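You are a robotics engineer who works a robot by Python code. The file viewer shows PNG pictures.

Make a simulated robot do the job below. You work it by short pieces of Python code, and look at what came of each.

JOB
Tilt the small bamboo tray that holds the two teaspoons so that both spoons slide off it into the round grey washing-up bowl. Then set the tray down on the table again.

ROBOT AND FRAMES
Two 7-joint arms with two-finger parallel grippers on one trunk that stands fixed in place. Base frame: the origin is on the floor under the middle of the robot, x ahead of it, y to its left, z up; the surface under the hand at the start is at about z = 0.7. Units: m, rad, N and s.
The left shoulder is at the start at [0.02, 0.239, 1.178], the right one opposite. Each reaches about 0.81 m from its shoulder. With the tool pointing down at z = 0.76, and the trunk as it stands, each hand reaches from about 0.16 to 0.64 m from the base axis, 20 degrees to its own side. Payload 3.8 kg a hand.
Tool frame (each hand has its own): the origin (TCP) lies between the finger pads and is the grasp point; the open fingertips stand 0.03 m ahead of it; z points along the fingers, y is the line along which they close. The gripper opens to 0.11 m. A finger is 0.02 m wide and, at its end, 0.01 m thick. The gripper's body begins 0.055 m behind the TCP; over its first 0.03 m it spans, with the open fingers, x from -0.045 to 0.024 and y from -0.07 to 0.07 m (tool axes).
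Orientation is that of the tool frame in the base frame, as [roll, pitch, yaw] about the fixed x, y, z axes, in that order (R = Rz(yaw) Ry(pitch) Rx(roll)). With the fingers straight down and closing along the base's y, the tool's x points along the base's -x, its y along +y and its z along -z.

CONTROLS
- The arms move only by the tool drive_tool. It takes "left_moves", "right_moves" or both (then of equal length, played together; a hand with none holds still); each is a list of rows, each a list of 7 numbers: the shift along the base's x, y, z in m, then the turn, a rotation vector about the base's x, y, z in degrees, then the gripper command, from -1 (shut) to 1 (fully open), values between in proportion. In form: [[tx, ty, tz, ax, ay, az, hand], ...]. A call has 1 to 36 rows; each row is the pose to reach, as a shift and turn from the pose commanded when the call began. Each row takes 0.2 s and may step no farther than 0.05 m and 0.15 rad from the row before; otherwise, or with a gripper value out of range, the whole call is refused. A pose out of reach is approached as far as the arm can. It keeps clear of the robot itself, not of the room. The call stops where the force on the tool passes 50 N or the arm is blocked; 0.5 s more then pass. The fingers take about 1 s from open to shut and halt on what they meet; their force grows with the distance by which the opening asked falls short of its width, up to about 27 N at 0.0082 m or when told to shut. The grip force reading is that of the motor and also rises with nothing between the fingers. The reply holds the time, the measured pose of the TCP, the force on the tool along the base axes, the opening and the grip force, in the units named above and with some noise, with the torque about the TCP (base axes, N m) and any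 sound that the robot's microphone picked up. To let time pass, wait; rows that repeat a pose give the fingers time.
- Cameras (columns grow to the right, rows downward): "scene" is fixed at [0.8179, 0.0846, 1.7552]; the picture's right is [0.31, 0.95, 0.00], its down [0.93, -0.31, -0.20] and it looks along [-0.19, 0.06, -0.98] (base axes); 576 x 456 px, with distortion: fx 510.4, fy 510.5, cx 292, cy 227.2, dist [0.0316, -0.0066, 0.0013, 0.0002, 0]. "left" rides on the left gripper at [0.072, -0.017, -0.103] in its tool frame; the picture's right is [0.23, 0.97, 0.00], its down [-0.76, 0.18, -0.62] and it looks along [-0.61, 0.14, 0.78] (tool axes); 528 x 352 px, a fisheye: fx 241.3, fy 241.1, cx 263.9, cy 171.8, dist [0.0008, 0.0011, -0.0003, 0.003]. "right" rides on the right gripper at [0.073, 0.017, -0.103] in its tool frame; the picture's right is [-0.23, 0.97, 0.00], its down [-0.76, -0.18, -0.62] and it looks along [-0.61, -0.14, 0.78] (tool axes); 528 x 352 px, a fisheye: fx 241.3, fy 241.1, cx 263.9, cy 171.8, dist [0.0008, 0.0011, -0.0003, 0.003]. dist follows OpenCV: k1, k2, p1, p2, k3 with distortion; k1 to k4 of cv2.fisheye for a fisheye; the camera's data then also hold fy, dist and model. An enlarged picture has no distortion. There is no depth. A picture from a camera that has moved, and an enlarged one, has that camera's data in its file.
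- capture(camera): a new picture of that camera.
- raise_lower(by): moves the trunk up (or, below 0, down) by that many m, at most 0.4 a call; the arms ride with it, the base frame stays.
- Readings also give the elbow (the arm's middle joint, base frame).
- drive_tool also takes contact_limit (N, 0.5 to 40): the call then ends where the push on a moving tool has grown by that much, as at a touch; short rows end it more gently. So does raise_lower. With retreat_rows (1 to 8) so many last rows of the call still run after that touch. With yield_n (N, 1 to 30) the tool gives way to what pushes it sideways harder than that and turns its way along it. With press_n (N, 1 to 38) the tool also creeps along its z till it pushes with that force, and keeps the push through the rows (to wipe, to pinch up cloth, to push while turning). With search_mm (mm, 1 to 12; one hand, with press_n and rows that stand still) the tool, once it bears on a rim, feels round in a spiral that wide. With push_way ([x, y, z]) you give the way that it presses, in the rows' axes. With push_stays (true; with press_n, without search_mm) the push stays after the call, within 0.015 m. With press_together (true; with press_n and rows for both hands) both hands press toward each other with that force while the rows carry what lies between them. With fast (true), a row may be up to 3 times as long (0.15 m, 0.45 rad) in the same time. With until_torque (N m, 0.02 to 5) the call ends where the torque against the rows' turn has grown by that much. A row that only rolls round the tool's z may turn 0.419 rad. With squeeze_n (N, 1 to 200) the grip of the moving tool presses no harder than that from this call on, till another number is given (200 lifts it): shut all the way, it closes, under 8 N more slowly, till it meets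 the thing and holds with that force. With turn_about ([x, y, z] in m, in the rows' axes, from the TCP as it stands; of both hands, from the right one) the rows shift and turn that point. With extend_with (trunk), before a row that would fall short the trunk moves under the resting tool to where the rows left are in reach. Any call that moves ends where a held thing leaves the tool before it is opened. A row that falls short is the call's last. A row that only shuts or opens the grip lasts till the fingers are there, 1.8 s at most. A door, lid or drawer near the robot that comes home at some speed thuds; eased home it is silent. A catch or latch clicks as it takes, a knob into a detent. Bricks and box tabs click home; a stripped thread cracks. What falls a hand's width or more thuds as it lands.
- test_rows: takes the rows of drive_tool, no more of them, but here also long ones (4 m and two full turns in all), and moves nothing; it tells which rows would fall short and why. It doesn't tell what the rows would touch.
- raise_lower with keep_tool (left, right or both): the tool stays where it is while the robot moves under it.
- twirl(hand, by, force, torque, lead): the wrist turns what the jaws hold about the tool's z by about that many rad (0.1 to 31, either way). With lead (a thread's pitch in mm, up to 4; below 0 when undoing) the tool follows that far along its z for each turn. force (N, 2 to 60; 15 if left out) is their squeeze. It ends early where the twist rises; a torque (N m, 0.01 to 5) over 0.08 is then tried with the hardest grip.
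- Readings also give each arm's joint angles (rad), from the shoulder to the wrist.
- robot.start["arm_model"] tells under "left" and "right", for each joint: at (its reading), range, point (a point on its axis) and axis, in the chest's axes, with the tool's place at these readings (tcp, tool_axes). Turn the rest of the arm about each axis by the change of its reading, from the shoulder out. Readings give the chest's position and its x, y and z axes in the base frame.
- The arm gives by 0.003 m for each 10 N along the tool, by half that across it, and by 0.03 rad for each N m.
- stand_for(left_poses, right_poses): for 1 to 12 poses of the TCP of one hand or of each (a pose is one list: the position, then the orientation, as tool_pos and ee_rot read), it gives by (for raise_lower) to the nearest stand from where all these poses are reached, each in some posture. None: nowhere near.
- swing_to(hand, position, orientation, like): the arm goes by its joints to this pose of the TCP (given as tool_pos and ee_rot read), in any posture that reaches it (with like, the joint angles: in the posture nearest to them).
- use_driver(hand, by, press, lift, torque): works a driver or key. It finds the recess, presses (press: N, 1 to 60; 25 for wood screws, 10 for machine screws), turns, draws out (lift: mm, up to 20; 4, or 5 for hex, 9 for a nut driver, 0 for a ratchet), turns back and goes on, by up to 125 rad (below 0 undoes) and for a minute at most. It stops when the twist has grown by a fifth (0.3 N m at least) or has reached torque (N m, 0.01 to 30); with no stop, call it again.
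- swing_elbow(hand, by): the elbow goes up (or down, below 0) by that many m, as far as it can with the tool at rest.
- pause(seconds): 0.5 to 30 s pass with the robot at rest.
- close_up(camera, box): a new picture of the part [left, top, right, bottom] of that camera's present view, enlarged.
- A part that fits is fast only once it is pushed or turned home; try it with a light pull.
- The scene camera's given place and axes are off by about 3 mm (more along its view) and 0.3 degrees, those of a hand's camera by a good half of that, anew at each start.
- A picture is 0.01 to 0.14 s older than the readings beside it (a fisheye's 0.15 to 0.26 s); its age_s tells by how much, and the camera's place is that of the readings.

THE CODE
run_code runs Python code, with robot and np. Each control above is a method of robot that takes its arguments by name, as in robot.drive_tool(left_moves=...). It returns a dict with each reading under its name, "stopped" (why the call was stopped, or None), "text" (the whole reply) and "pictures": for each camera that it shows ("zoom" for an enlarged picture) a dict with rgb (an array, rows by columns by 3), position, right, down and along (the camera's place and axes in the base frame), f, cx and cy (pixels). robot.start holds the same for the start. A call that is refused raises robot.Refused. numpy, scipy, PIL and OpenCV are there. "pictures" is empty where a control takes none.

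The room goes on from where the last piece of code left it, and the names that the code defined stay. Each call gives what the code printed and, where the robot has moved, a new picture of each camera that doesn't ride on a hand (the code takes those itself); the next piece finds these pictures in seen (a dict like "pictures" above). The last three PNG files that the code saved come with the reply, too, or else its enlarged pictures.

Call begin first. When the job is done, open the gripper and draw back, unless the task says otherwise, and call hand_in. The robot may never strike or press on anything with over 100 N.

Request:
begin()

```text
The code runs in /workdir/runs/start0.
clock: 0.0
left_tool_pos: [0.4558, 0.3186, 1.0537]
left_ee_rot: [-3.141, 0.0, -3.14]
left_contact_force: [0.5, 0.6, 0.5]
left_ft_torque: [0.0, -0.02, 0.01]
left_width: 0.11
left_gripper_force: 0.1
left_joint angles: [1.344, 0.944, -1.058, 1.728, -1.656, 1.915, -2.407]
left_elbow: [0.229, 0.4846, 1.1475]
right_tool_pos: [0.4822, -0.0582, 1.069]
right_ee_rot: [-3.142, -0.001, 3.14]
right_contact_force: [0.4, -0.5, 0.8]
right_ft_torque: [0.01, 0.0, -0.04]
right_width: 0.1101
right_gripper_force: 0.0
right_joint angles: [1.614, 0.316, -1.381, 1.454, -1.553, 1.777, -1.998]
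right_elbow: [0.3365, -0.3142, 1.1995]
trunk travel left (down, up): [-0.275, 0.295]
chest position: [0.0014, 0.0003, 1.178]
chest axes: [[1.0, -0.0002, 0.0], [0.0002, 1.0, 0.0], [0.0, 0.0, 1.0]]
at 0 s; pictures: scene
```

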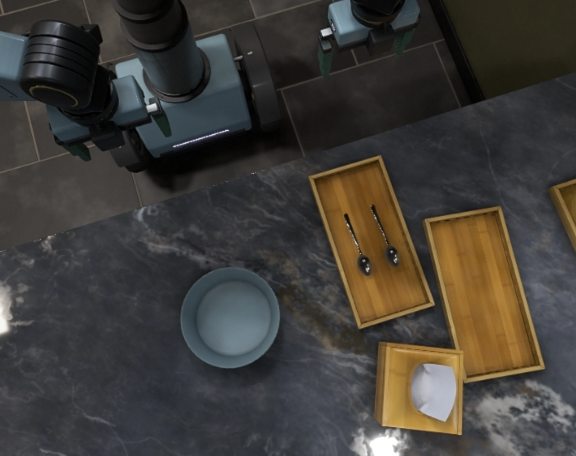

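```python
import numpy as np, cv2
from PIL import Image
print(robot.start.keys())
for k,v in robot.start['pictures']['scene'].items():
    if k!='rgb': print(k,v)
print(robot.start['arm_model'])
r=robot.close_up(camera='scene',box=[280,130,480,350])
z0=r['pictures']['zoom']
print({k:v for k,v in z0.items() if k!='rgb'}, z0['rgb'].shape)
Image.fromarray(z0['rgb']).save('z0.png')
for c in ['left','right']:
    r=robot.capture(camera=c)
    p=r['pictures'][c]
    print({k:v for k,v in p.items() if k!='rgb'})
    Image.fromarray(p['rgb']).save(c+'.png')
```

```text
dict_keys(['stopped', 'text', 'clock', 'left_tool_pos', 'left_ee_rot', 'left_contact_force', 'left_ft_torque', 'left_width', 'left_gripper_force', 'left_joint angles', 'left_elbow', 'right_tool_pos', 'right_ee_rot', 'right_contact_force', 'right_ft_torque', 'right_width', 'right_gripper_force', 'right_joint angles', 'right_elbow', 'trunk travel left (down, up)', 'chest position', 'chest axes', 'pictures', 'arm_model'])
position [0.8179 0.0846 1.7552]
right [0.3121 0.9501 0.    ]
down [ 0.9304 -0.3056 -0.2021]
along [-0.192   0.0631 -0.9794]
f 510.4
cx 292.0
cy 227.2
fy 510.5
dist [ 0.0316 -0.0066  0.0013  0.0002  0.    ]
model radial
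age_s 0.093
{'left': {'at': [1.34425, 0.9444, -1.05749, 1.7277, -1.65597, 1.9141, -2.40716], 'range': [[-1.15192, 2.96706], [-0.40143, 2.56563], [-2.56563, 2.56563], [0.03491, 2.51327], [-2.86234, 2.86234], [-2.00713, 2.00713], [-3.00197, 3.00197]], 'point': [[0.02, 0.1698, 0.0], [0.02, 0.2388, 0.0], [0.0752, 0.3172, -0.0127], [0.2278, 0.4849, -0.033], [0.3147, 0.4461, -0.0033], [0.4562, 0.3185, 0.0648], [0.4562, 0.3185, 0.0098]], 'axis': [[0.0, -1.0, 0.0], [0.2246, 0.0, 0.9745], [-0.5712, -0.8102, 0.1317], [0.192, -0.2878, -0.9383], [-0.699, 0.6309, -0.3366], [0.67, 0.7424, 0.0], [0.0001, -0.0001, 1.0]], 'slides': [False, False, False, False, False, False, False], 'tcp': [0.4562, 0.3185, -0.1252], 'tool_axes': [[-1.0, -0.0002, 0.0001], [-0.0002, 1.0, 0.0001], [-0.0001, 0.0001, -1.0]]}, 'right': {'at': [1.61373, 0.31643, -1.38108, 1.45351, -1.55334, 1.77692, -1.99753], 'range': [[-1.15192, 2.96706], [-0.40143, 2.56563], [-2.56563, 2.56563], [0.03491, 2.51327], [-2.86234, 2.86234], [-2.00713, 2.00713], [-3.00197, 3.00197]], 'point': [[0.02, -0.1698, 0.0], [0.02, -0.2388, 0.0], [0.1118, -0.2689, 0.0039], [0.3349, -0.3115, 0.0191], [0.4005, -0.2391, 0.0391], [0.4827, -0.0589, 0.0806], [0.4827, -0.0589, 0.0256]], 'axis': [[0.0, -1.0, 0.0], [0.0428, 0.0, -0.9991], [0.9495, -0.3112, 0.0407], [-0.1007, -0.1792, 0.9786], [0.4064, 0.8904, 0.2049], [-0.9097, 0.4152, 0.0002], [-0.0001, 0.0003, -1.0]], 'slides': [False, False, False, False, False, False, False], 'tcp': [0.4827, -0.0589, -0.1094], 'tool_axes': [[-1.0, 0.0013, 0.0001], [0.0013, 1.0, 0.0003], [-0.0001, 0.0003, -1.0]]}}
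{'position': array([0.8179, 0.0846, 1.7552]), 'right': array([0.3121, 0.9501, 0.    ]), 'down': array([ 0.9304, -0.3056, -0.2021]), 'along': array([-0.192 ,  0.0631, -0.9794]), 'f': 1056.4, 'cx': 106.6, 'cy': 200.9, 'age_s': 0.093} (454, 576, 3)
{'position': array([0.384 , 0.3014, 1.1553]), 'right': array([-0.2271,  0.9738,  0.    ]), 'down': array([0.7617, 0.1777, 0.623 ]), 'along': array([ 0.6066,  0.1416, -0.7822]), 'f': 241.3, 'cx': 263.9, 'cy': 171.8, 'fy': 241.1, 'dist': array([ 0.0008,  0.0011, -0.0003,  0.003 ]), 'model': 'fisheye', 'age_s': 0.18}
{'position': array([ 0.4079, -0.0419,  1.1719]), 'right': array([ 0.2287,  0.9735, -0.0014]), 'down': array([ 0.7607, -0.1778,  0.6243]), 'along': array([ 0.6075, -0.1438, -0.7813]), 'f': 241.3, 'cx': 263.9, 'cy': 171.8, 'fy': 241.1, 'dist': array([ 0.0008,  0.0011, -0.0003,  0.003 ]), 'model': 'fisheye', 'age_s': 0.192}
at 0 s; pictures: z0.png, left.png, right.png
```

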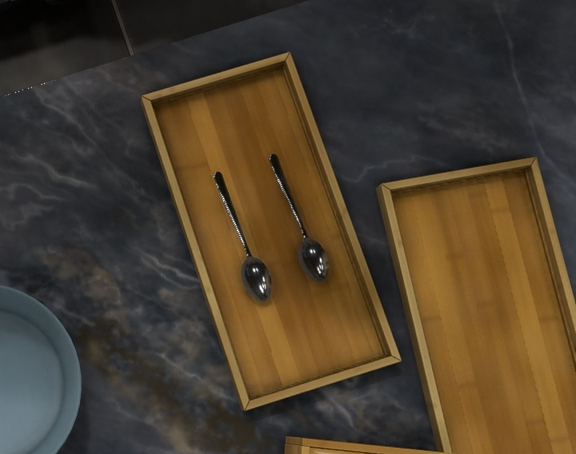

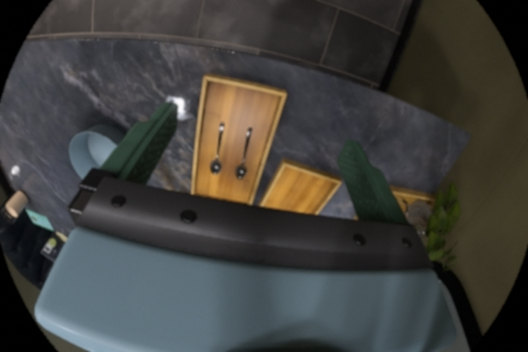

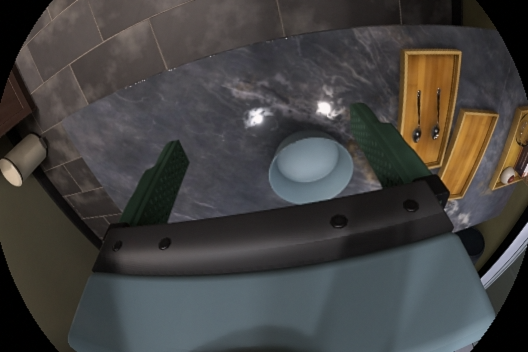

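```python
from scipy.spatial.transform import Rotation as Rot
from scipy.optimize import least_squares
def ray(p,u,v):
    f=p['f']; fy=p.get('fy',f)
    K=np.array([[f,0,p['cx']],[0,fy,p['cy']],[0,0,1.]])
    pt=np.array([[[u,v]]],float)
    if p.get('model')=='fisheye':
        n=cv2.fisheye.undistortPoints(pt,K,np.array(p['dist'],float))[0,0]
    elif 'dist' in p and p['dist'] is not None:
        n=cv2.undistortPoints(pt,K,np.array(p['dist'],float))[0,0]
    else:
        n=np.array([(u-p['cx'])/f,(v-p['cy'])/fy])
    d=n[0]*np.array(p['right'])+n[1]*np.array(p['down'])+np.array(p['along'])
    return np.array(p['position'],float),d/np.linalg.norm(d)
def proj(p,X):
    X=np.atleast_2d(X)-np.array(p['position'])
    c=np.stack([X@np.array(p['right']),X@np.array(p['down']),X@np.array(p['along'])],1)
    f=p['f']; fy=p.get('fy',f)
    K=np.array([[f,0,p['cx']],[0,fy,p['cy']],[0,0,1.]])
    if p.get('model')=='fisheye':
        o,_=cv2.fisheye.projectPoints(c[:,None,:],np.zeros(3),np.zeros(3),K,np.array(p['dist'],float))
    else:
        o,_=cv2.projectPoints(c[:,None,:],np.zeros(3),np.zeros(3),K,np.array(p.get('dist',np.zeros(5)),float))
    return o[:,0,:]
def onz(p,u,v,z):
    o,d=ray(p,u,v); return o+d*(z-o[2])/d[2]
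def tri(obs):
    A=np.zeros((3,3));b=np.zeros(3)
    rs=[ray(*o) for o in obs]
    for o,d in rs:
        M=np.eye(3)-np.outer(d,d);A+=M;b+=M@o
    X=np.linalg.solve(A,b)
    return X,[np.linalg.norm((np.eye(3)-np.outer(d,d))@(X-o)) for o,d in rs]
def zoom(cam,box,name):
    r=robot.close_up(camera=cam,box=[int(b) for b in box]); p=r['pictures']['zoom']
    Image.fromarray(p['rgb']).save(name+'.png'); return p
def cap(cam,name=None):
    r=robot.capture(camera=cam); p=r['pictures'][cam]
    Image.fromarray(p['rgb']).save((name or cam)+'.png'); return p
scene0=robot.start['pictures']['scene']
zl=zoom('left',[160,60,340,220],'zl')
zr=zoom('right',[360,35,510,185],'zr')
zb=zoom('right',[250,115,370,215],'zb')
print(zl['rgb'].shape,zr['rgb'].shape,zb['rgb'].shape)
```

```text
(528, 528, 3) (528, 528, 3) (528, 528, 3)
at 0 s; pictures: zl.png, zr.png, zb.png
```

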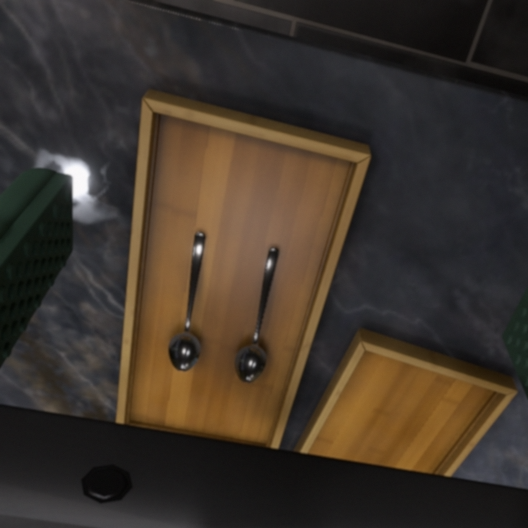

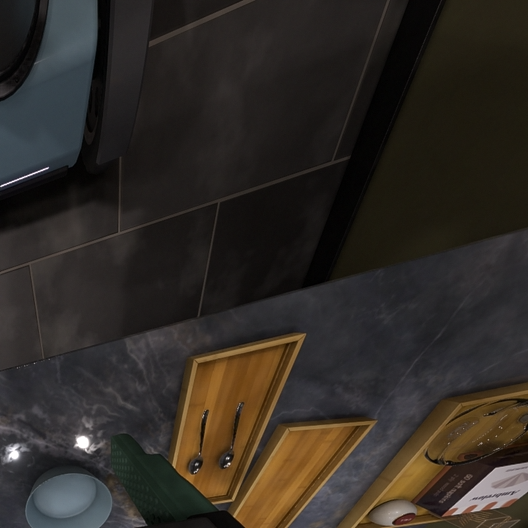

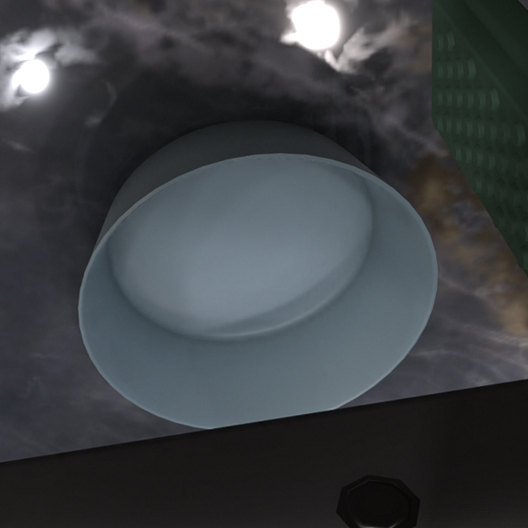

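```python
np.set_printoptions(precision=4,suppress=True)
A=tri([(z0,141,96),(zl,143,98),(zr,189,358)]);B=tri([(z0,290,52),(zl,371,156),(zr,305,334)])
print(A,B)
zt=(A[0][2]+B[0][2])/2
for uv in [(141,96),(290,52),(401,360),(245,410),(377,186),(537,157),(286,437)]:
    print(uv,onz(z0,*uv,zt))
print('spoon', tri([(z0,217,172),(zl,201,232),(zr,206,409)]),tri([(z0,264,302),(zl,184,371),(zr,194,474)]))
print('spoon', tri([(z0,273,153),(zl,274,247),(zr,241,401)]),tri([(z0,322,282),(zl,248,382),(zr,224,469)]))
zb0=zoom('scene',[165,250,295,380],'zb0')
zo=zoom('scene',[350,190,576,456],'zo')
```

```text
(array([0.523 , 0.2184, 0.7154]), [np.float64(0.0023932757823834534), np.float64(0.004390387528189271), np.float64(0.003495670203948773)]) (array([0.5266, 0.3791, 0.7222]), [np.float64(0.0008071484988022394), np.float64(0.0015952187631436347), np.float64(0.0011554989701771292)])
(141, 96) [0.5216 0.219  0.7188]
(290, 52) [0.5248 0.3801 0.7188]
(401, 360) [0.8539 0.3739 0.7188]
(245, 410) [0.8515 0.2138 0.7188]
(377, 186) [0.685  0.4142 0.7188]
(537, 157) [0.7074 0.5787 0.7188]
(286, 437) [0.8876 0.2426 0.7188]
spoon (array([0.6195, 0.2686, 0.7073]), [np.float64(0.0005234563487360863), np.float64(0.002106590077568584), np.float64(0.0016727869381718498)]) (array([0.7591, 0.2699, 0.7153]), [np.float64(0.0025729103105418703), np.float64(0.001959667126708569), np.float64(0.0010406606285548728)])
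spoon (array([0.6187, 0.3281, 0.7081]), [np.float64(0.0011722349188999553), np.float64(0.002121452897280966), np.float64(0.002104357764020104)]) (array([0.7584, 0.3297, 0.7168]), [np.float64(0.001515317802193727), np.float64(0.0011017088616481218), np.float64(0.0004570389616887702)])
at 0 s; pictures: zb0.png, zo.png
```

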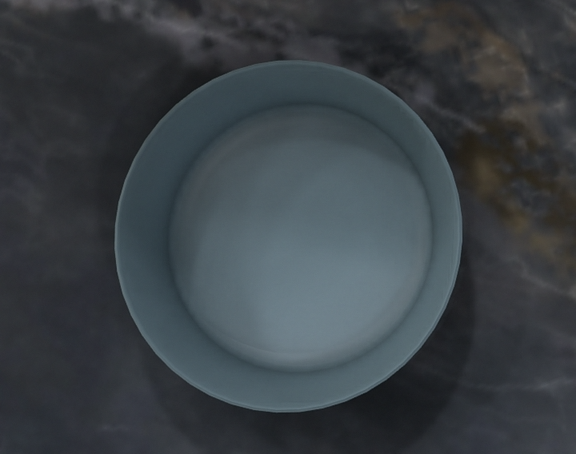

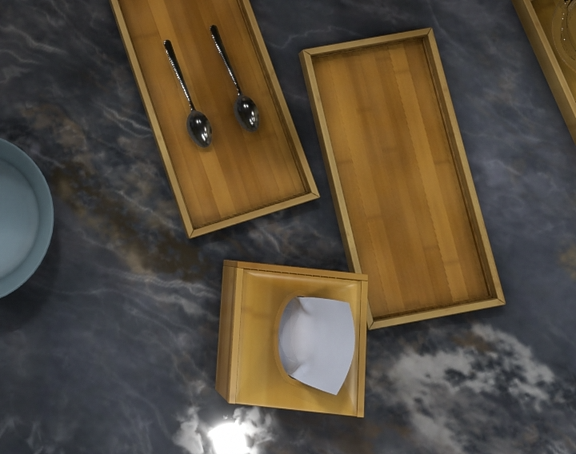

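```python
def fitcirc(obs,x0):
    def res(x):
        return [np.linalg.norm(onz(p,u,v,x[2])[:2]-x[:2])-x[3] for p,u,v in obs]
    s=least_squares(res,x0); return s.x,np.abs(s.fun).max()
obs=[(zb0,115,240),(zb0,290,60),(zb0,462,232),(zb0,285,412),(zb0,165,115),(zb0,412,110),(zb0,410,360),(zb0,165,362),
 (zb,79,305),(zb,280,153),(zb,437,275),(zb,200,429),(zb,380,380),(zb,130,208),(zb,385,181),(zb,110,382)]
print(fitcirc(obs,[0.7,0,0.78,0.1]))
obs=[(zb0,169,238),(zb0,300,103),(zb0,433,235),(zb0,298,371),
 (zb,110,248),(zb,230,339),(zb,372,215),(zb,320,305),(zb,150,318)]
print(fitcirc(obs,[0.7,0,0.7,0.1]))
for uv in [(224,260),(368,274),(364,417),(228,403)]: print([onz(zo,*uv,z) for z in (0.8,0.85)])
print(onz(zo,216,388,0.7))
for uv in [(0,251),(140,208),(310,155),(576,73)]: print(onz(scene0,*uv,0.7))
```

```text
(array([ 0.7523, -0.0164,  0.7704,  0.0938]), np.float64(0.0016209012094961783))
(array([ 0.7518, -0.0165,  0.709 ,  0.0755]), np.float64(0.00177714784125807))
[array([0.8821, 0.2304, 0.8   ]), array([0.8787, 0.2228, 0.85  ])]
[array([0.9432, 0.3702, 0.8   ]), array([0.9367, 0.3553, 0.85  ])]
[array([1.0745, 0.3127, 0.8   ]), array([1.0611, 0.3007, 0.85  ])]
[array([1.0182, 0.1848, 0.8   ]), array([1.0078, 0.1796, 0.85  ])]
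[1.0198 0.1879 0.7   ]
[ 0.4696 -0.4378  0.7   ]
[ 0.4707 -0.1409  0.7   ]
[0.471  0.2398 0.7   ]
[0.4749 0.8626 0.7   ]
at 0 s; pictures: none, as the robot has not moved
```

```python
state={'r':robot.start}
def upd(r):
    if 'left_tool_pos' in r: state['r']=r
    return r
def pose(h):
    r=state['r']; return np.array(r[h+'_tool_pos'],float),Rot.from_euler('xyz',r[h+'_ee_rot'])
def show(r=None,hs=('left',)):
    r=r or state['r']
    for h in hs:
        print(h,'pos',r[h+'_tool_pos'],'rot',r[h+'_ee_rot'],'F',r[h+'_contact_force'],'T',r[h+'_ft_torque'],'w',r[h+'_width'],'gf',r[h+'_gripper_force'],'\n   q',r[h+'_joint angles'],'elbow',r[h+'_elbow'])
    print('   stopped',r['stopped'],'chest',r.get('chest position'),'clock',r['clock'])
grip={'left':1.0,'right':1.0}
def rows_to(h,p,R=None,g=None,step=0.03,astep=0.1,n=None):
    p0,R0=pose(h); R=R0 if R is None else R
    g=grip[h] if g is None else g
    d=np.array(p)-p0; rv=(R*R0.inv()).as_rotvec()
    n=n or max(1,int(np.ceil(np.linalg.norm(d)/step)),int(np.ceil(np.linalg.norm(rv)/astep)))
    return [list(d*i/n)+list(np.degrees(rv*i/n))+[g] for i in range(1,n+1)]
def go(h,p,R=None,g=None,step=0.03,astep=0.1,n=None,**kw):
    rows=rows_to(h,p,R,g,step,astep,n)
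    if g is not None: grip[h]=g
    r=upd(robot.drive_tool(**{h+'_moves':[[float(x) for x in row] for row in rows]},**kw)); show(r,(h,)); return r
def toolR(z,y):
    z=np.array(z,float);z/=np.linalg.norm(z);y=np.array(y,float);y-=z*(y@z);y/=np.linalg.norm(y)
    return Rot.from_matrix(np.stack([np.cross(y,z),y,z],1))
f1=zoom('right',[100,125,220,245],'f1')
f2=zoom('right',[330,90,450,210],'f2')
f3=zoom('scene',[300,0,440,100],'f3')
print(robot.start['text'])
```

```text
clock: 0.0
left_tool_pos: [0.4558, 0.3186, 1.0537]
left_ee_rot: [-3.141, 0.0, -3.14]
left_contact_force: [0.5, 0.6, 0.5]
left_ft_torque: [0.0, -0.02, 0.01]
left_width: 0.11
left_gripper_force: 0.1
left_joint angles: [1.344, 0.944, -1.058, 1.728, -1.656, 1.915, -2.407]
left_elbow: [0.229, 0.4846, 1.1475]
right_tool_pos: [0.4822, -0.0582, 1.069]
right_ee_rot: [-3.142, -0.001, 3.14]
right_contact_force: [0.4, -0.5, 0.8]
right_ft_torque: [0.01, 0.0, -0.04]
right_width: 0.1101
right_gripper_force: 0.0
right_joint angles: [1.614, 0.316, -1.381, 1.454, -1.553, 1.777, -1.998]
right_elbow: [0.3365, -0.3142, 1.1995]
trunk travel left (down, up): [-0.275, 0.295]
chest position: [0.0014, 0.0003, 1.178]
chest axes: [[1.0, -0.0002, 0.0], [0.0002, 1.0, 0.0], [0.0, 0.0, 1.0]]
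at 0 s; pictures: f1.png, f2.png, f3.png
```

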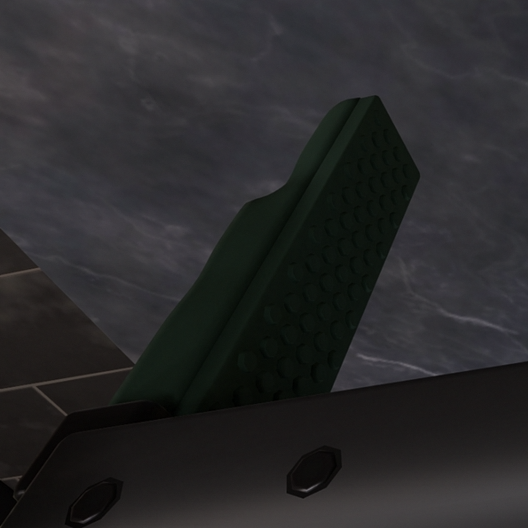

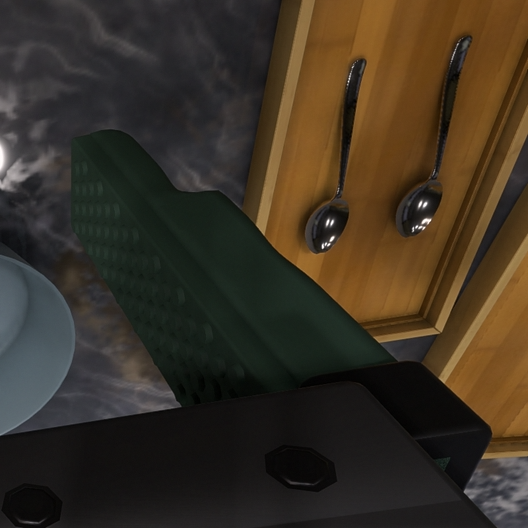

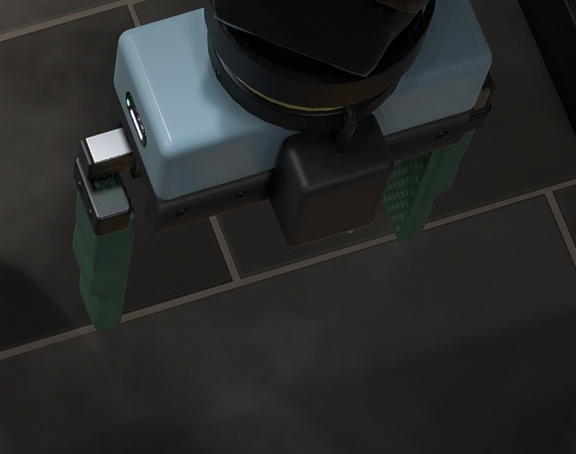

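```python
go('right',[0.45,-0.36,1.12])
p,R=pose('left')
for sgn in (1,-1):
    rows=[[0,0,0,0,0,sgn*180*i/9,1] for i in range(1,10)]
    print(sgn,robot.test_rows(left_moves=rows)['text'])
```

```text
right pos [0.4478, -0.362, 1.1193] rot [-3.142, -0.001, 3.14] F [-0.9, 0.4, -0.5] T [0.02, 0.02, 0.02] w 0.1101 gf 0.2 
   q [1.689, 1.044, -1.333, 1.651, -1.478, 1.904, -2.51] elbow [0.2042, -0.5017, 1.2118]
   stopped None chest [0.0012, 0.0005, 1.1814] clock 2.9
1 every row is in reach
-1 left hand would fall short: row 2, 3, 4, 5, 6, 7, 8, 9 (row 2: joint 7 at its end (1 is at the shoulder); short by 0.001 m and 0.087 rad; another posture of the arm reaches the last pose; with extend_with the robot looks for a place from which the rows are in reach)
at 3 s; pictures: scene
```

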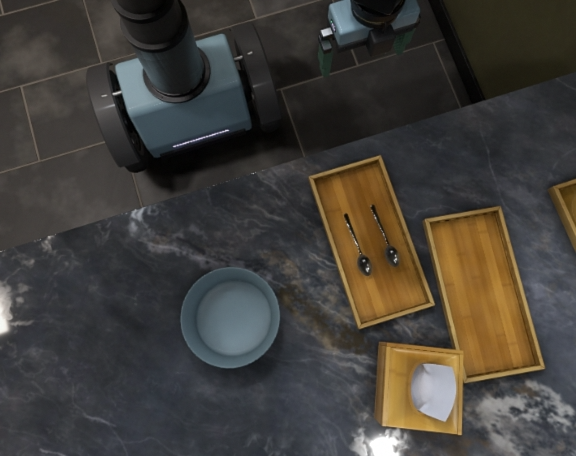

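```python
rows=[[0,0,0,0,0,180*i/9,1] for i in range(1,10)]
show(upd(robot.drive_tool(left_moves=rows)))
show(upd(robot.raise_lower(by=-0.15)))
def leanR(phi,psi=0):
    phi=np.radians(phi);psi=np.radians(psi)
    a=np.array([np.cos(psi),np.sin(psi),0]);b=np.array([-np.sin(psi),np.cos(psi),0])
    return toolR(np.sin(phi)*a-np.cos(phi)*np.array([0,0,1]),-b)
print(leanR(40).as_matrix())
go('left',[0.66,0.33,0.84],leanR(40))
L1=cap('left','L1')
```

```text
left pos [0.4555, 0.3184, 1.0539] rot [3.14, -0.002, 0.003] F [-0.1, -0.1, -0.1] T [0.0, -0.02, -0.01] w 0.11 gf 0.2 
   q [1.45, 0.977, -1.216, 1.731, -1.597, 1.831, 0.745] elbow [0.221, 0.4903, 1.168]
   stopped None chest [0.0012, 0.0005, 1.181] clock 5.1
left pos [0.4556, 0.3188, 0.9034] rot [3.14, -0.003, -0.001] F [0.7, -1.0, 0.4] T [0.03, 0.01, 0.03] w 0.11 gf 0.0 
   q [1.487, 0.983, -1.265, 1.731, -1.58, 1.81, 0.74] elbow [0.2196, 0.4924, 1.0218]
   stopped None chest [0.0003, -0.0007, 1.0304] clock 7.7
[[ 0.766   0.      0.6428]
 [ 0.     -1.      0.    ]
 [ 0.6428  0.     -0.766 ]]
left pos [0.6596, 0.3284, 0.8409] rot [3.14, -0.693, -0.001] F [0.6, 0.3, -0.4] T [0.0, -0.01, -0.02] w 0.11 gf 0.0 
   q [1.307, 0.778, -1.265, 1.309, -2.14, 1.033, 0.581] elbow [0.2621, 0.4426, 0.9736]
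   stopped None chest [0.0002, -0.0008, 1.0303] clock 9.7
at 10 s; pictures: scene, L1.png
```

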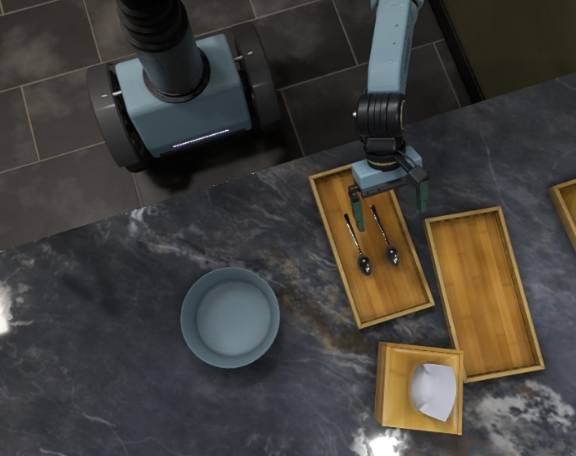

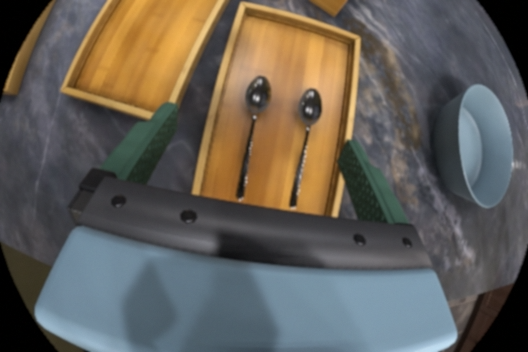

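```python
a1=zoom('left',[200,0,380,130],'a1')
a2=zoom('left',[170,90,370,220],'a2')
a3=zoom('scene',[345,280,445,340],'a3')
```

```text
at 10 s; pictures: a1.png, a2.png, a3.png
```

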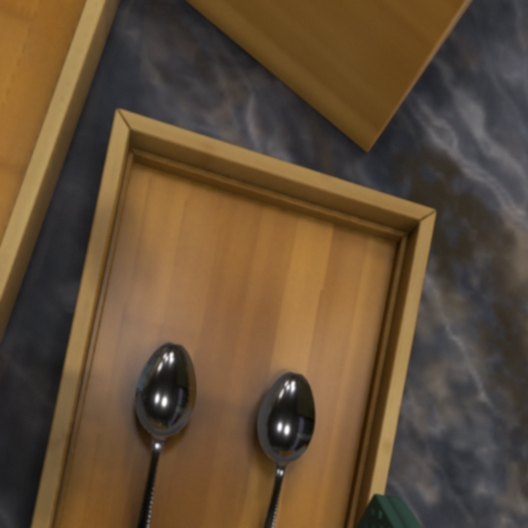

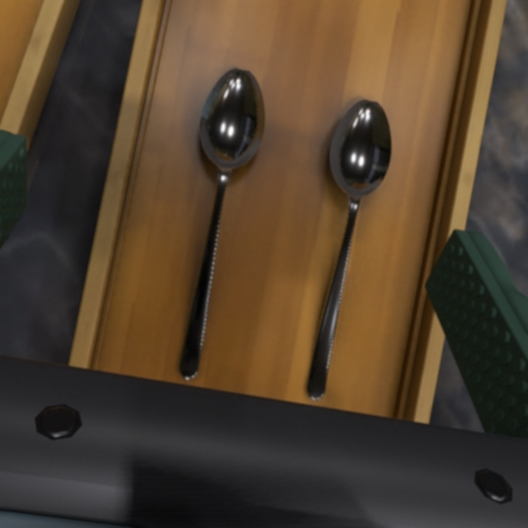

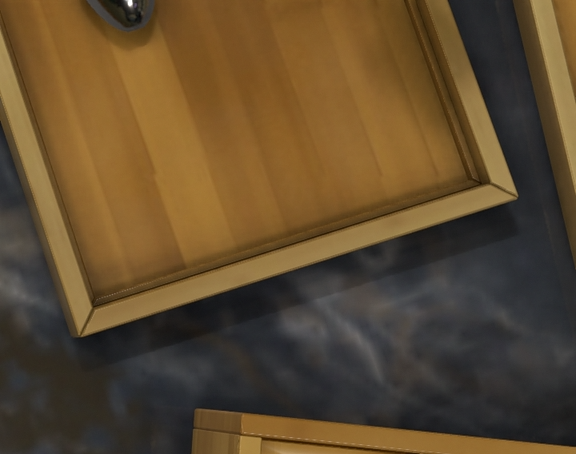

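```python
C=tri([(a1,118,108),(a3,518,197)]);D=tri([(a1,436,211),(a3,76,338)])
Ci=tri([(a1,131,130),(a3,491,183)]);Di=tri([(a1,418,221),(a3,94,307)])
print(C,D,Ci,Di,sep='\n')
print('foot',tri([(a1,132,150),(a3,479,184)]))
# wall foot along the vertical under the inner corner
for X,uvs in ((Ci[0],[(132,150),(134,160)]),(Di[0],[(408,231),(401,238)])):
    for uv in uvs:
        o,d=ray(a1,*uv); t=((X-o)[:2]@d[:2])/(d[:2]@d[:2]); print(uv,o+t*d)
print('spoon tips',tri([(a2,237,68),(z0,322,282),(zl,248,382)]),tri([(a2,367,99),(z0,264,302),(zl,184,371)]))
print('spoon ends',tri([(a2,189,380),(z0,273,153),(zl,274,247)]),tri([(a2,316,400),(z0,217,172),(zl,201,232)]))
print('box corner',onz(a1,369,152,0.70))
for uv in [(69,365),(90,368),(142,0),(165,0)]: print(uv,onz(a2,*uv,C[0][2]))
print('tray2',onz(a2,0,131,C[0][2]),onz(a2,79,0,C[0][2]),onz(a2,28,135,C[0][2]))
```

```text
(array([0.8546, 0.3723, 0.726 ]), [np.float64(0.00035406381206553136), np.float64(0.0003540638120654859)])
(array([0.8531, 0.2126, 0.7225]), [np.float64(0.001703978150221783), np.float64(0.0017039781502217175)])
(array([0.8473, 0.3652, 0.7254]), [np.float64(0.00021281354368037113), np.float64(0.0002128135436804652)])
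(array([0.845 , 0.2217, 0.7235]), [np.float64(0.0014803638626815884), np.float64(0.0014803638626814499)])
foot (array([0.8466, 0.3639, 0.7151]), [np.float64(0.00025712285276089985), np.float64(0.0002571228527608299)])
(132, 150) [0.8473 0.3642 0.7143]
(134, 160) [0.8475 0.3629 0.7084]
(408, 231) [0.846  0.2232 0.7157]
(401, 238) [0.8461 0.2234 0.7096]
spoon tips (array([0.7597, 0.3301, 0.7165]), [np.float64(0.0020948225493878487), np.float64(0.0021771068685867857), np.float64(0.0009725301694565907)]) (array([0.7606, 0.2697, 0.7151]), [np.float64(0.0017959389763264044), np.float64(0.002848994854201453), np.float64(0.001863020964193646)])
spoon ends (array([0.6205, 0.3279, 0.7105]), [np.float64(0.0022916098516193224), np.float64(0.0019027986349795932), np.float64(0.0005633067473842471)]) (array([0.621 , 0.2685, 0.7091]), [np.float64(0.001755499893275208), np.float64(0.0017060462596469545), np.float64(0.0008702675904590455)])
box corner [0.8937 0.2444 0.7   ]
(69, 365) [0.6228 0.3773 0.726 ]
(90, 368) [0.6229 0.369  0.726 ]
(142, 0) [0.7757 0.375  0.726 ]
(165, 0) [0.7781 0.3659 0.726 ]
tray2 [0.7101 0.4199 0.726 ] [0.7693 0.3995 0.726 ] [0.7109 0.4092 0.726 ]
at 10 s; pictures: none, as the robot has not moved
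```

```python
PHI=50; PSI0=-1.05
T0p=np.array([0.689,0.2958,0.700]); T0R=Rot.from_euler('z',PSI0,degrees=True)
Rg=leanR(PHI,PSI0); M=Rg.as_matrix()
corner=np.array([0.690,0.372,0.7098])
Pg=corner+0.01*M[:,0]-0.03*M[:,2]
print('grasp',Pg)
rel={'p':T0R.inv().apply(Pg-T0p),'R':T0R.inv()*Rg}
BOWL=np.array([0.752,-0.0165,0.770])
def tray_pose(th,psi,da=0,db=0,zlow=0.785):
    R=Rot.from_euler('z',psi,degrees=True)*Rot.from_euler('x',th,degrees=True)
    Rz=Rot.from_euler('z',psi,degrees=True)
    lip=np.array([0,-0.072,0.024])
    p=BOWL+Rz.apply([da,db,0])-R.apply(lip)
    low=min((p+R.apply([0,-0.08,n]))[2] for n in (0,0.024))
    p[2]+=zlow-low
    return p,R
def tool_of(tp): 
    p,R=tp; return p+R.apply(rel['p']),R*rel['R']
sh=np.array([0.02,0.238,1.03])
plan=[(0,0,-0.01,0.02),(15,0,-0.01,0.02),(30,-5,-0.015,0.02),(45,-15,-0.02,0.015),(60,-28,-0.015,0.01),(75,-38,-0.005,0.01),(90,-45,0,0.015),(105,-48,0,0.015),(120,-50,0,0.015),(135,-50,0,0.015)]
poses=[(Pg+[0,0,0.05],Rg),(Pg,Rg),(Pg+[-0.02,0,0.09],Rg)]
for k in plan:
    p,R=tool_of(tray_pose(*k)); t=R.as_matrix()[:,2]; w=p-0.19*t
    print(k,p,'wrist',w,'d %.3f'%np.linalg.norm(w-sh),'ang %.0f'%np.degrees(np.arccos(t@(w-sh)/np.linalg.norm(w-sh))))
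    poses.append((p,R))
def rows_of(h,poses,g):
    p0,R0=pose(h)
    return [[float(x) for x in list(p-p0)+list(np.degrees((R*R0.inv()).as_rotvec()))+[g]] for p,R in poses]
print(robot.test_rows(left_moves=rows_of('left',poses,1))['text'])
```

```text
grasp [0.6734 0.3723 0.7367]
(0, 0, -0.01, 0.02) [0.7251 0.1517 0.8217] wrist [0.5795 0.1517 0.9439] d 0.573 ang 32
(15, 0, -0.01, 0.02) [0.7251 0.1434 0.8609] wrist [0.5795 0.1117 0.9789] d 0.576 ang 40
(30, -5, -0.015, 0.02) [0.7325 0.1277 0.8949] wrist [0.5822 0.0796 1.0007] d 0.585 ang 44
(45, -15, -0.02, 0.015) [0.745  0.1001 0.9214] wrist [0.582  0.0543 1.0078] d 0.592 ang 41
(60, -28, -0.015, 0.01) [0.7581 0.063  0.9386] wrist [0.5799 0.038  0.9997] d 0.595 ang 31
(75, -38, -0.005, 0.01) [0.7569 0.0254 0.9454] wrist [0.5696 0.0221 0.977 ] d 0.593 ang 23
(90, -45, 0, 0.015) [ 0.7416 -0.0029  0.9412] wrist [0.5523 0.0136 0.9412] d 0.584 ang 20
(105, -48, 0, 0.015) [ 0.7142 -0.0278  0.9326] wrist [0.5291 0.0015 0.901 ] d 0.576 ang 28
(120, -50, 0, 0.015) [ 0.6874 -0.0486  0.9139] wrist [ 0.5128 -0.0051  0.8528] d 0.577 ang 39
(135, -50, 0, 0.015) [ 0.6654 -0.067   0.8864] wrist [ 0.5057 -0.011   0.8001] d 0.592 ang 50
left hand would fall short: row 11, 12, 13 (row 11: joint 3, 5 at its end (1 is at the shoulder); short by 0.036 m and 0.262 rad; another posture of the arm reaches the last pose; with extend_with the robot looks for a place from which the rows are in reach)
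at 10 s; pictures: scene
```

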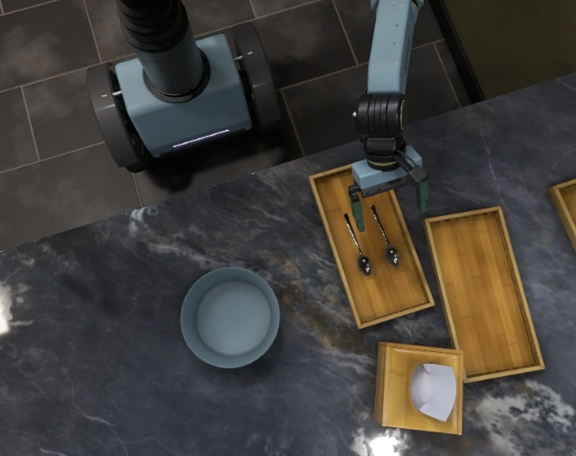

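```python
am=robot.start['arm_model']
def fk(h,q,chest):
    m=am[h]; R=np.eye(3); t=np.zeros(3); pts=[];axs=[]
    for i in range(7):
        ax=np.array(m['axis'][i]);ax=ax/np.linalg.norm(ax);pt=np.array(m['point'][i])
        pts.append(R@pt+t+chest);axs.append(R@ax)
        Ri=Rot.from_rotvec(ax*(q[i]-m['at'][i])).as_matrix()
        t=R@(pt-Ri@pt)+t; R=R@Ri
    return R@np.array(m['tcp'])+t+chest,R@np.array(m['tool_axes']).T,np.array(pts),np.array(axs)
r=state['r']; q0=np.array(r['left_joint angles']); ch=np.array(r['chest position'])
p,Rm,pts,axs=fk('left',q0,ch); print(p,Rot.from_matrix(Rm).as_euler('xyz'),pts[3])
lim=np.array(am['left']['range'])
def ik(h,q,p,R,chest,it=60,free=False):
    q=q.copy()
    for _ in range(it):
        pp,Rm,pts,axs=fk(h,q,chest)
        e=np.r_[p-pp,0.3*Rot.from_matrix(R.as_matrix()@Rm.T).as_rotvec()]
        if np.linalg.norm(e)<1e-4:break
        J=np.r_[np.cross(axs,pp-pts).T,0.3*axs.T]
        dq=J.T@np.linalg.solve(J@J.T+1e-4*np.eye(6),e)
        q+=dq*min(1,0.1/np.abs(dq).max())
        if not free: q=np.clip(q,lim[:,0]+0.02,lim[:,1]-0.02)
    return q,np.linalg.norm(e),pts[3]
def interp(a,b,n):
    rv=(b[1]*a[1].inv()).as_rotvec()
    return [(a[0]+(b[0]-a[0])*i/n,Rot.from_rotvec(rv*i/n)*a[1]) for i in range(1,n+1)]
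def simpath(q,poses,chest,free=False):
    p,Rm,_,_=fk('left',q,chest); prev=(p,Rot.from_matrix(Rm))
    for ps in poses:
        for s in interp(prev,ps,8): q,e,el=ik('left',q,*s,chest,free=free)
        print(np.round(q,2),'%.4f'%e,el); prev=ps
simpath(q0,poses,ch,True)
print()
qf=q0+np.array([0,0,0,0,np.pi,0,-np.pi]);qf[5]*=-1
print(fk('left',qf,ch)[:2])
simpath(qf,poses,ch)
```

```text
[0.6599 0.3278 0.8404] [ 3.1405 -0.6919 -0.0027] [0.2634 0.4442 0.9738]
[ 1.16  0.83 -1.26  1.24 -2.26  0.69  0.58] 0.0000 [0.2424 0.4568 0.9432]
[ 1.09  0.78 -1.28  1.15 -2.31  0.59  0.6 ] 0.0001 [0.2443 0.4453 0.9224]
[ 1.2   0.92 -1.24  1.4  -2.26  0.79  0.62] 0.0000 [0.2269 0.4768 0.9591]
[ 1.29  0.31 -1.29  1.   -2.52  0.92  0.86] 0.0000 [0.3255 0.3095 0.9497]
[ 1.39  0.24 -1.37  0.97 -2.59  1.1   0.78] 0.0000 [0.3362 0.2855 0.9779]
[ 1.47  0.15 -1.46  0.89 -2.62  1.15  0.6 ] 0.0001 [0.342  0.2577 1.0009]
[ 1.52  0.08 -1.55  0.83 -2.66  1.08  0.4 ] 0.0001 [0.3436 0.2347 1.0147]
[ 1.54  0.03 -1.64  0.79 -2.75  0.91  0.24] 0.0000 [0.3433 0.2197 1.0193]
[ 1.55  0.01 -1.75  0.82 -2.95  0.81  0.24] 0.0000 [0.3427 0.2127 1.017 ]
[ 1.53  0.02 -1.85  0.9  -3.24  0.81  0.34] 0.0000 [0.3425 0.2157 1.0087]
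[ 1.5   0.01 -1.95  0.97 -3.49  0.93  0.39] 0.0000 [0.3414 0.213  0.9981]
[ 1.46 -0.03 -2.06  0.96 -3.7   1.06  0.4 ] 0.0000 [0.338  0.2012 0.9805]
[ 1.37 -0.12 -2.19  0.82 -3.87  1.17  0.39] 0.0000 [0.328  0.1757 0.9516]

(array([0.6599, 0.3276, 0.8404]), array([[ 0.7699, -0.0036,  0.6381],
       [-0.0022, -1.    , -0.003 ],
       [ 0.6381,  0.0009, -0.7699]]))
[ 1.16  0.83 -1.26  1.24  0.88 -0.69 -2.56] 0.0000 [0.2424 0.4568 0.9432]
[ 1.09  0.78 -1.28  1.15  0.83 -0.59 -2.54] 0.0001 [0.2443 0.4453 0.9224]
[ 1.2   0.92 -1.24  1.4   0.88 -0.79 -2.52] 0.0000 [0.227  0.4768 0.9591]
[ 1.29  0.31 -1.29  1.    0.62 -0.92 -2.28] 0.0000 [0.3256 0.3095 0.9498]
[ 1.39  0.24 -1.37  0.97  0.56 -1.1  -2.36] 0.0000 [0.3362 0.2855 0.978 ]
[ 1.47  0.15 -1.46  0.89  0.52 -1.15 -2.54] 0.0001 [0.342  0.2577 1.001 ]
[ 1.52  0.08 -1.55  0.83  0.48 -1.08 -2.74] 0.0001 [0.3436 0.2346 1.0148]
[ 1.54  0.03 -1.64  0.79  0.39 -0.91 -2.9 ] 0.0000 [0.3433 0.2197 1.0194]
[ 1.55  0.01 -1.75  0.82  0.2  -0.81 -2.9 ] 0.0000 [0.3427 0.2127 1.017 ]
[ 1.53  0.02 -1.85  0.9  -0.1  -0.81 -2.8 ] 0.0000 [0.3425 0.2157 1.0087]
[ 1.51  0.01 -1.95  0.97 -0.35 -0.93 -2.75] 0.0000 [0.3414 0.213  0.9981]
[ 1.46 -0.03 -2.06  0.96 -0.56 -1.06 -2.74] 0.0000 [0.338  0.2012 0.9806]
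[ 1.37 -0.12 -2.19  0.82 -0.73 -1.17 -2.76] 0.0000 [0.328  0.1757 0.9516]
at 10 s; pictures: none, as the robot has not moved
```

```python
go('left',[0.62,0.34,0.95],Rg)
q=np.array(state['r']['left_joint angles']); qf=q+np.array([0,0,0,0,np.pi,0,-np.pi]);qf[5]*=-1
print(qf)
r=upd(robot.swing_to(hand='left',position=[0.62,0.34,0.95],orientation=[float(x) for x in Rg.as_euler('xyz')],like=[float(x) for x in qf])); show(r)
print(robot.test_rows(left_moves=rows_of('left',poses,1))['text'])
```

```text
left pos [0.6211, 0.3419, 0.952] rot [3.14, -0.877, -0.01] F [-0.6, 0.1, -0.2] T [0.02, -0.01, 0.01] w 0.11 gf 0.1 
   q [1.381, 0.97, -1.171, 1.632, -2.187, 1.103, 0.679] elbow [0.2228, 0.4869, 1.0055]
   stopped None chest [0.0002, -0.0007, 1.0303] clock 11.0
[ 1.381   0.97   -1.171   1.632   0.9546 -1.103  -2.4626]
left pos [0.6191, 0.3408, 0.9505] rot [-3.138, -0.874, -0.023] F [-0.6, 0.1, -0.5] T [0.0, 0.02, -0.01] w 0.11 gf 0.0 
   q [1.358, 0.969, -1.152, 1.634, 0.949, -1.101, -2.475] elbow [0.224, 0.4889, 1.0024]
   stopped None chest [-0.0006, -0.0004, 1.0323] clock 15.5
every row is in reach
at 15 s; pictures: scene
```

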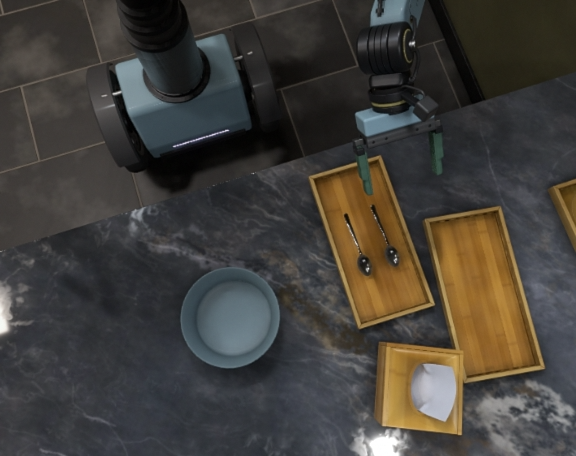

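```python
zd=np.array([np.cos(np.radians(62)),np.sin(np.radians(62)),-0.05]); yd=np.cross(zd,[0,0,1])
Rr=toolR(zd,yd); print(Rr.as_matrix())
try:
    r=upd(robot.swing_to(hand='right',position=[0.56,-0.37,0.95],orientation=[float(x) for x in Rr.as_euler('xyz')])); show(r,('right',))
except robot.Refused as e: print(e)
G26=0.028/0.11*2-1
go('left',Pg+[0,0,0.045],Rg,g=G26,step=0.025)
L2=cap('left','L2'); R2=cap('right','R2')
```

```text
[[ 0.0234  0.8829  0.4689]
 [ 0.0441 -0.4695  0.8818]
 [ 0.9988 -0.     -0.0499]]
right pos [0.5602, -0.3705, 0.9496] rot [-3.021, -1.522, 0.96] F [-0.2, -0.4, 0.7] T [0.01, -0.02, -0.01] w 0.1101 gf 0.1 
   q [1.395, 1.15, -1.557, 1.192, 0.028, 1.038, -1.726] elbow [0.1758, -0.5234, 1.0091]
   stopped None chest [-0.0004, 0.0006, 1.0349] clock 18.0
left pos [0.6753, 0.3713, 0.7808] rot [-3.14, -0.873, -0.022] F [-0.5, -0.1, -0.3] T [0.02, 0.02, 0.0] w 0.028 gf 0.0 
   q [1.124, 0.805, -1.223, 1.206, 0.859, -0.675, -2.581] elbow [0.2433, 0.4515, 0.9399]
   stopped None chest [-0.0006, 0.0006, 1.0349] clock 20.1
at 20 s; pictures: scene, L2.png, R2.png
```

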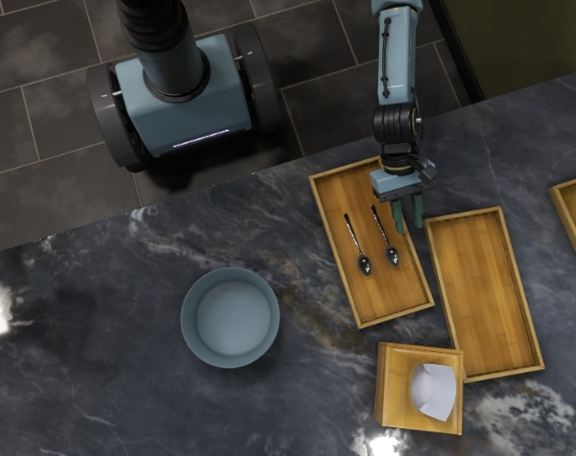

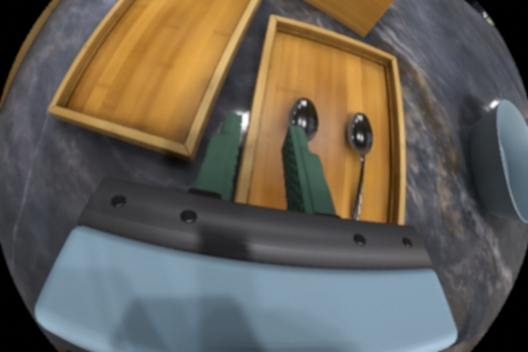

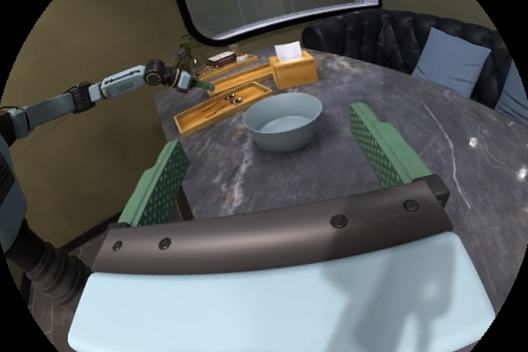

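```python
def tray_edges(tp):
    p,R=tp; E=[]
    for (a,b,n) in ((0.165,0.080,0.024),(0.1565,0.0718,0.024),(0.165,0.08,0.0)):
        c=[(a,b),(a,-b),(-a,-b),(-a,b),(a,b)]
        for i in range(4):
            E.append(p+R.apply(np.c_[np.linspace(c[i],c[i+1],40),np.full(40,n)]))
    return E
def overlay(pic,E,name,col=(255,0,0)):
    im=pic['rgb'].copy()
    for e in E:
        e=e[((e-pic['position'])@np.array(pic['along']))>0.02]
        if len(e)==0: continue
        for u,v in proj(pic,e):
            if abs(u)<5000 and abs(v)<5000: cv2.circle(im,(int(round(u)),int(round(v))),1,col,-1)
    Image.fromarray(im).save(name+'.png')
b1=zoom('left',[190,70,350,210],'b1')
b2=zoom('right',[160,55,290,145],'b2')
overlay(b1,tray_edges((T0p,T0R)),'b1'); overlay(b2,tray_edges((T0p,T0R)),'b2')
```

```text
at 20 s; pictures: b1.png, b2.png
```

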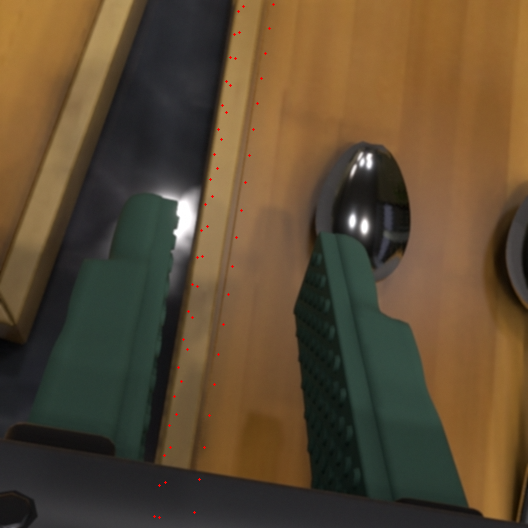

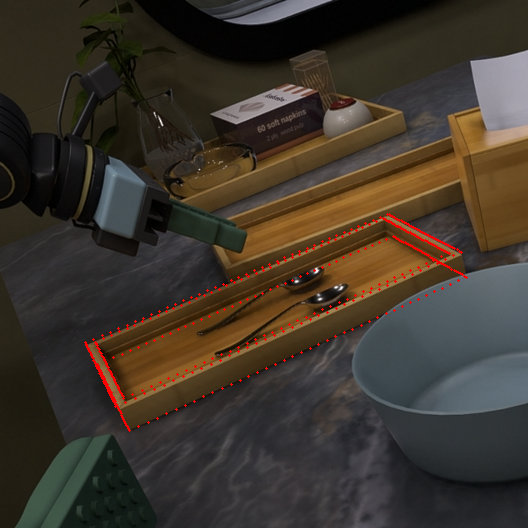

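```python
Pg2=Pg+[-0.001,0.0015,0]
go('left',Pg2+[0,0,0.02],Rg,step=0.01)
r=robot.pause(seconds=2); upd(r); show(r); F0=np.array(r['left_contact_force']);T0=np.array(r['left_ft_torque'])
r=go('left',Pg2+[0,0,-0.005],Rg,step=0.0015,contact_limit=3)
print(r['text'])
b1=zoom('left',[190,70,350,210],'b1')
b2=zoom('right',[170,65,260,125],'b2')
```

```text
left pos [0.6726, 0.3746, 0.7566] rot [-3.14, -0.873, -0.022] F [0.7, 0.0, 0.6] T [0.01, 0.04, -0.01] w 0.028 gf 0.0 
   q [1.086, 0.798, -1.23, 1.178, 0.838, -0.625, -2.573] elbow [0.2378, 0.4513, 0.9298]
   stopped None chest [-0.0005, 0.0006, 1.0349] clock 21.1
left pos [0.6726, 0.3744, 0.7569] rot [-3.14, -0.873, -0.022] F [0.0, 0.7, 0.0] T [0.01, 0.01, 0.04] w 0.028 gf 0.0 
   q [1.086, 0.798, -1.23, 1.18, 0.838, -0.625, -2.573] elbow [0.2378, 0.4513, 0.9298]
   stopped None chest [-0.0005, 0.0006, 1.0349] clock 23.1
left pos [0.6707, 0.3728, 0.7323] rot [3.142, -0.876, -0.013] F [-0.3, 0.6, 1.5] T [-0.02, -0.02, 0.03] w 0.028 gf 0.1 
   q [1.047, 0.773, -1.232, 1.141, 0.794, -0.583, -2.539] elbow [0.2389, 0.4448, 0.9186]
   stopped None chest [-0.0006, 0.0006, 1.0349] clock 27.0
clock: 27.0
left_tool_pos: [0.6707, 0.3728, 0.7323]
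left_ee_rot: [3.142, -0.876, -0.013]
left_contact_force: [-0.3, 0.6, 1.5]
left_ft_torque: [-0.02, -0.02, 0.03]
left_width: 0.028
left_gripper_force: 0.1
left_joint angles: [1.047, 0.773, -1.232, 1.141, 0.794, -0.583, -2.539]
left_elbow: [0.2389, 0.4448, 0.9186]
right_tool_pos: [0.5599, -0.3702, 0.95]
right_ee_rot: [-3.086, -1.521, 1.028]
right_contact_force: [-0.5, 0.7, 0.4]
right_ft_torque: [0.02, -0.02, -0.01]
right_width: 0.1101
right_gripper_force: 0.1
right_joint angles: [1.393, 1.148, -1.555, 1.192, 0.026, 1.038, -1.728]
right_elbow: [0.1758, -0.5234, 1.0091]
left joints allow a turn about the tool's z of: [1.745, -6.283]
trunk travel left (down, up): [-0.129, 0.441]
chest position: [-0.0006, 0.0006, 1.0349]
chest axes: [[1.0, 0.0, 0.0001], [0.0, 1.0, 0.0], [-0.0001, 0.0, 1.0]]
at 27 s; pictures: scene, b1.png, b2.png
```

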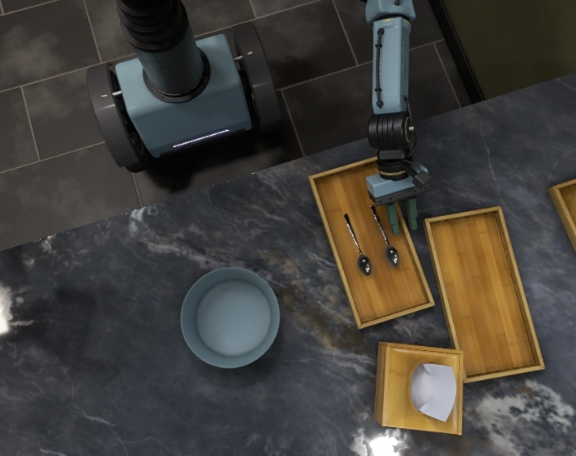

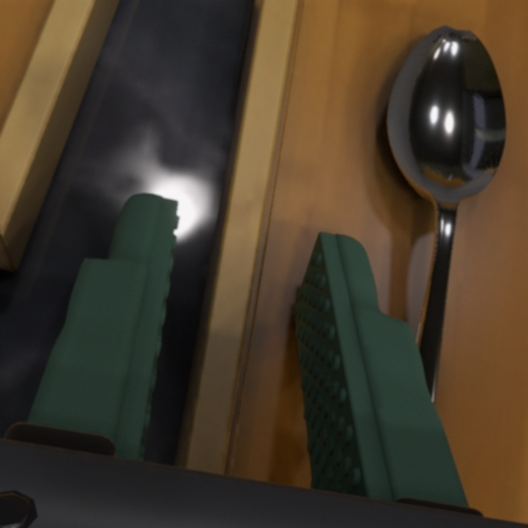

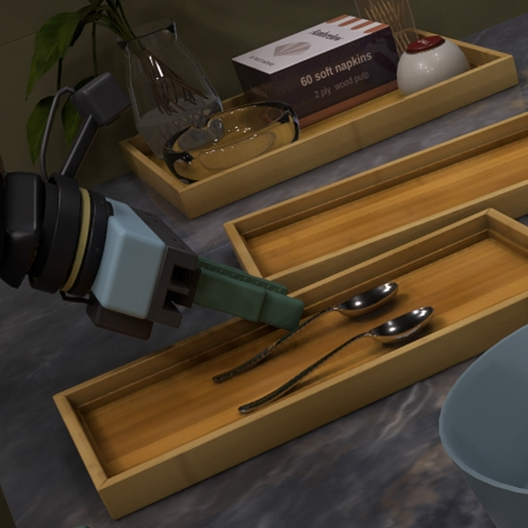

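```python
r=upd(robot.pause(seconds=2)); show(r)
for uv in [(235,150),(276,150),(207,310),(254,310),(180,460),(228,470)]: print(uv,onz(b1,*uv,0.724))
p,R=pose('left'); M=R.as_matrix()
for sy in (-1,1):
    for sx in (-1,1):
        X=p+0.03*M[:,2]+sx*0.01*M[:,0]+sy*0.014*M[:,1]; print(sy,sx,X,proj(b1,X))
```

```text
left pos [0.6705, 0.3727, 0.7322] rot [3.14, -0.876, -0.011] F [0.3, -0.9, 3.1] T [-0.02, -0.03, -0.01] w 0.028 gf 0.1 
   q [1.047, 0.775, -1.232, 1.143, 0.792, -0.583, -2.538] elbow [0.2412, 0.4406, 0.9182]
   stopped None chest [-0.0007, 0.0005, 1.0349] clock 29.0
(235, 150) [0.7113 0.3787 0.724 ]
(276, 150) [0.7132 0.3706 0.724 ]
(207, 310) [0.6779 0.3794 0.724 ]
(254, 310) [0.6795 0.3706 0.724 ]
(180, 460) [0.6494 0.3802 0.724 ]
(228, 470) [0.6489 0.3713 0.724 ]
-1 -1 [0.6873 0.3865 0.7053] [[169.9949 285.9675]]
-1 1 [0.7001 0.3863 0.7207] [[186.7973 201.3623]]
1 -1 [0.687  0.3585 0.7053] [[295.8281 310.8415]]
1 1 [0.6998 0.3583 0.7207] [[322.6471 230.5826]]
at 29 s; pictures: scene
```

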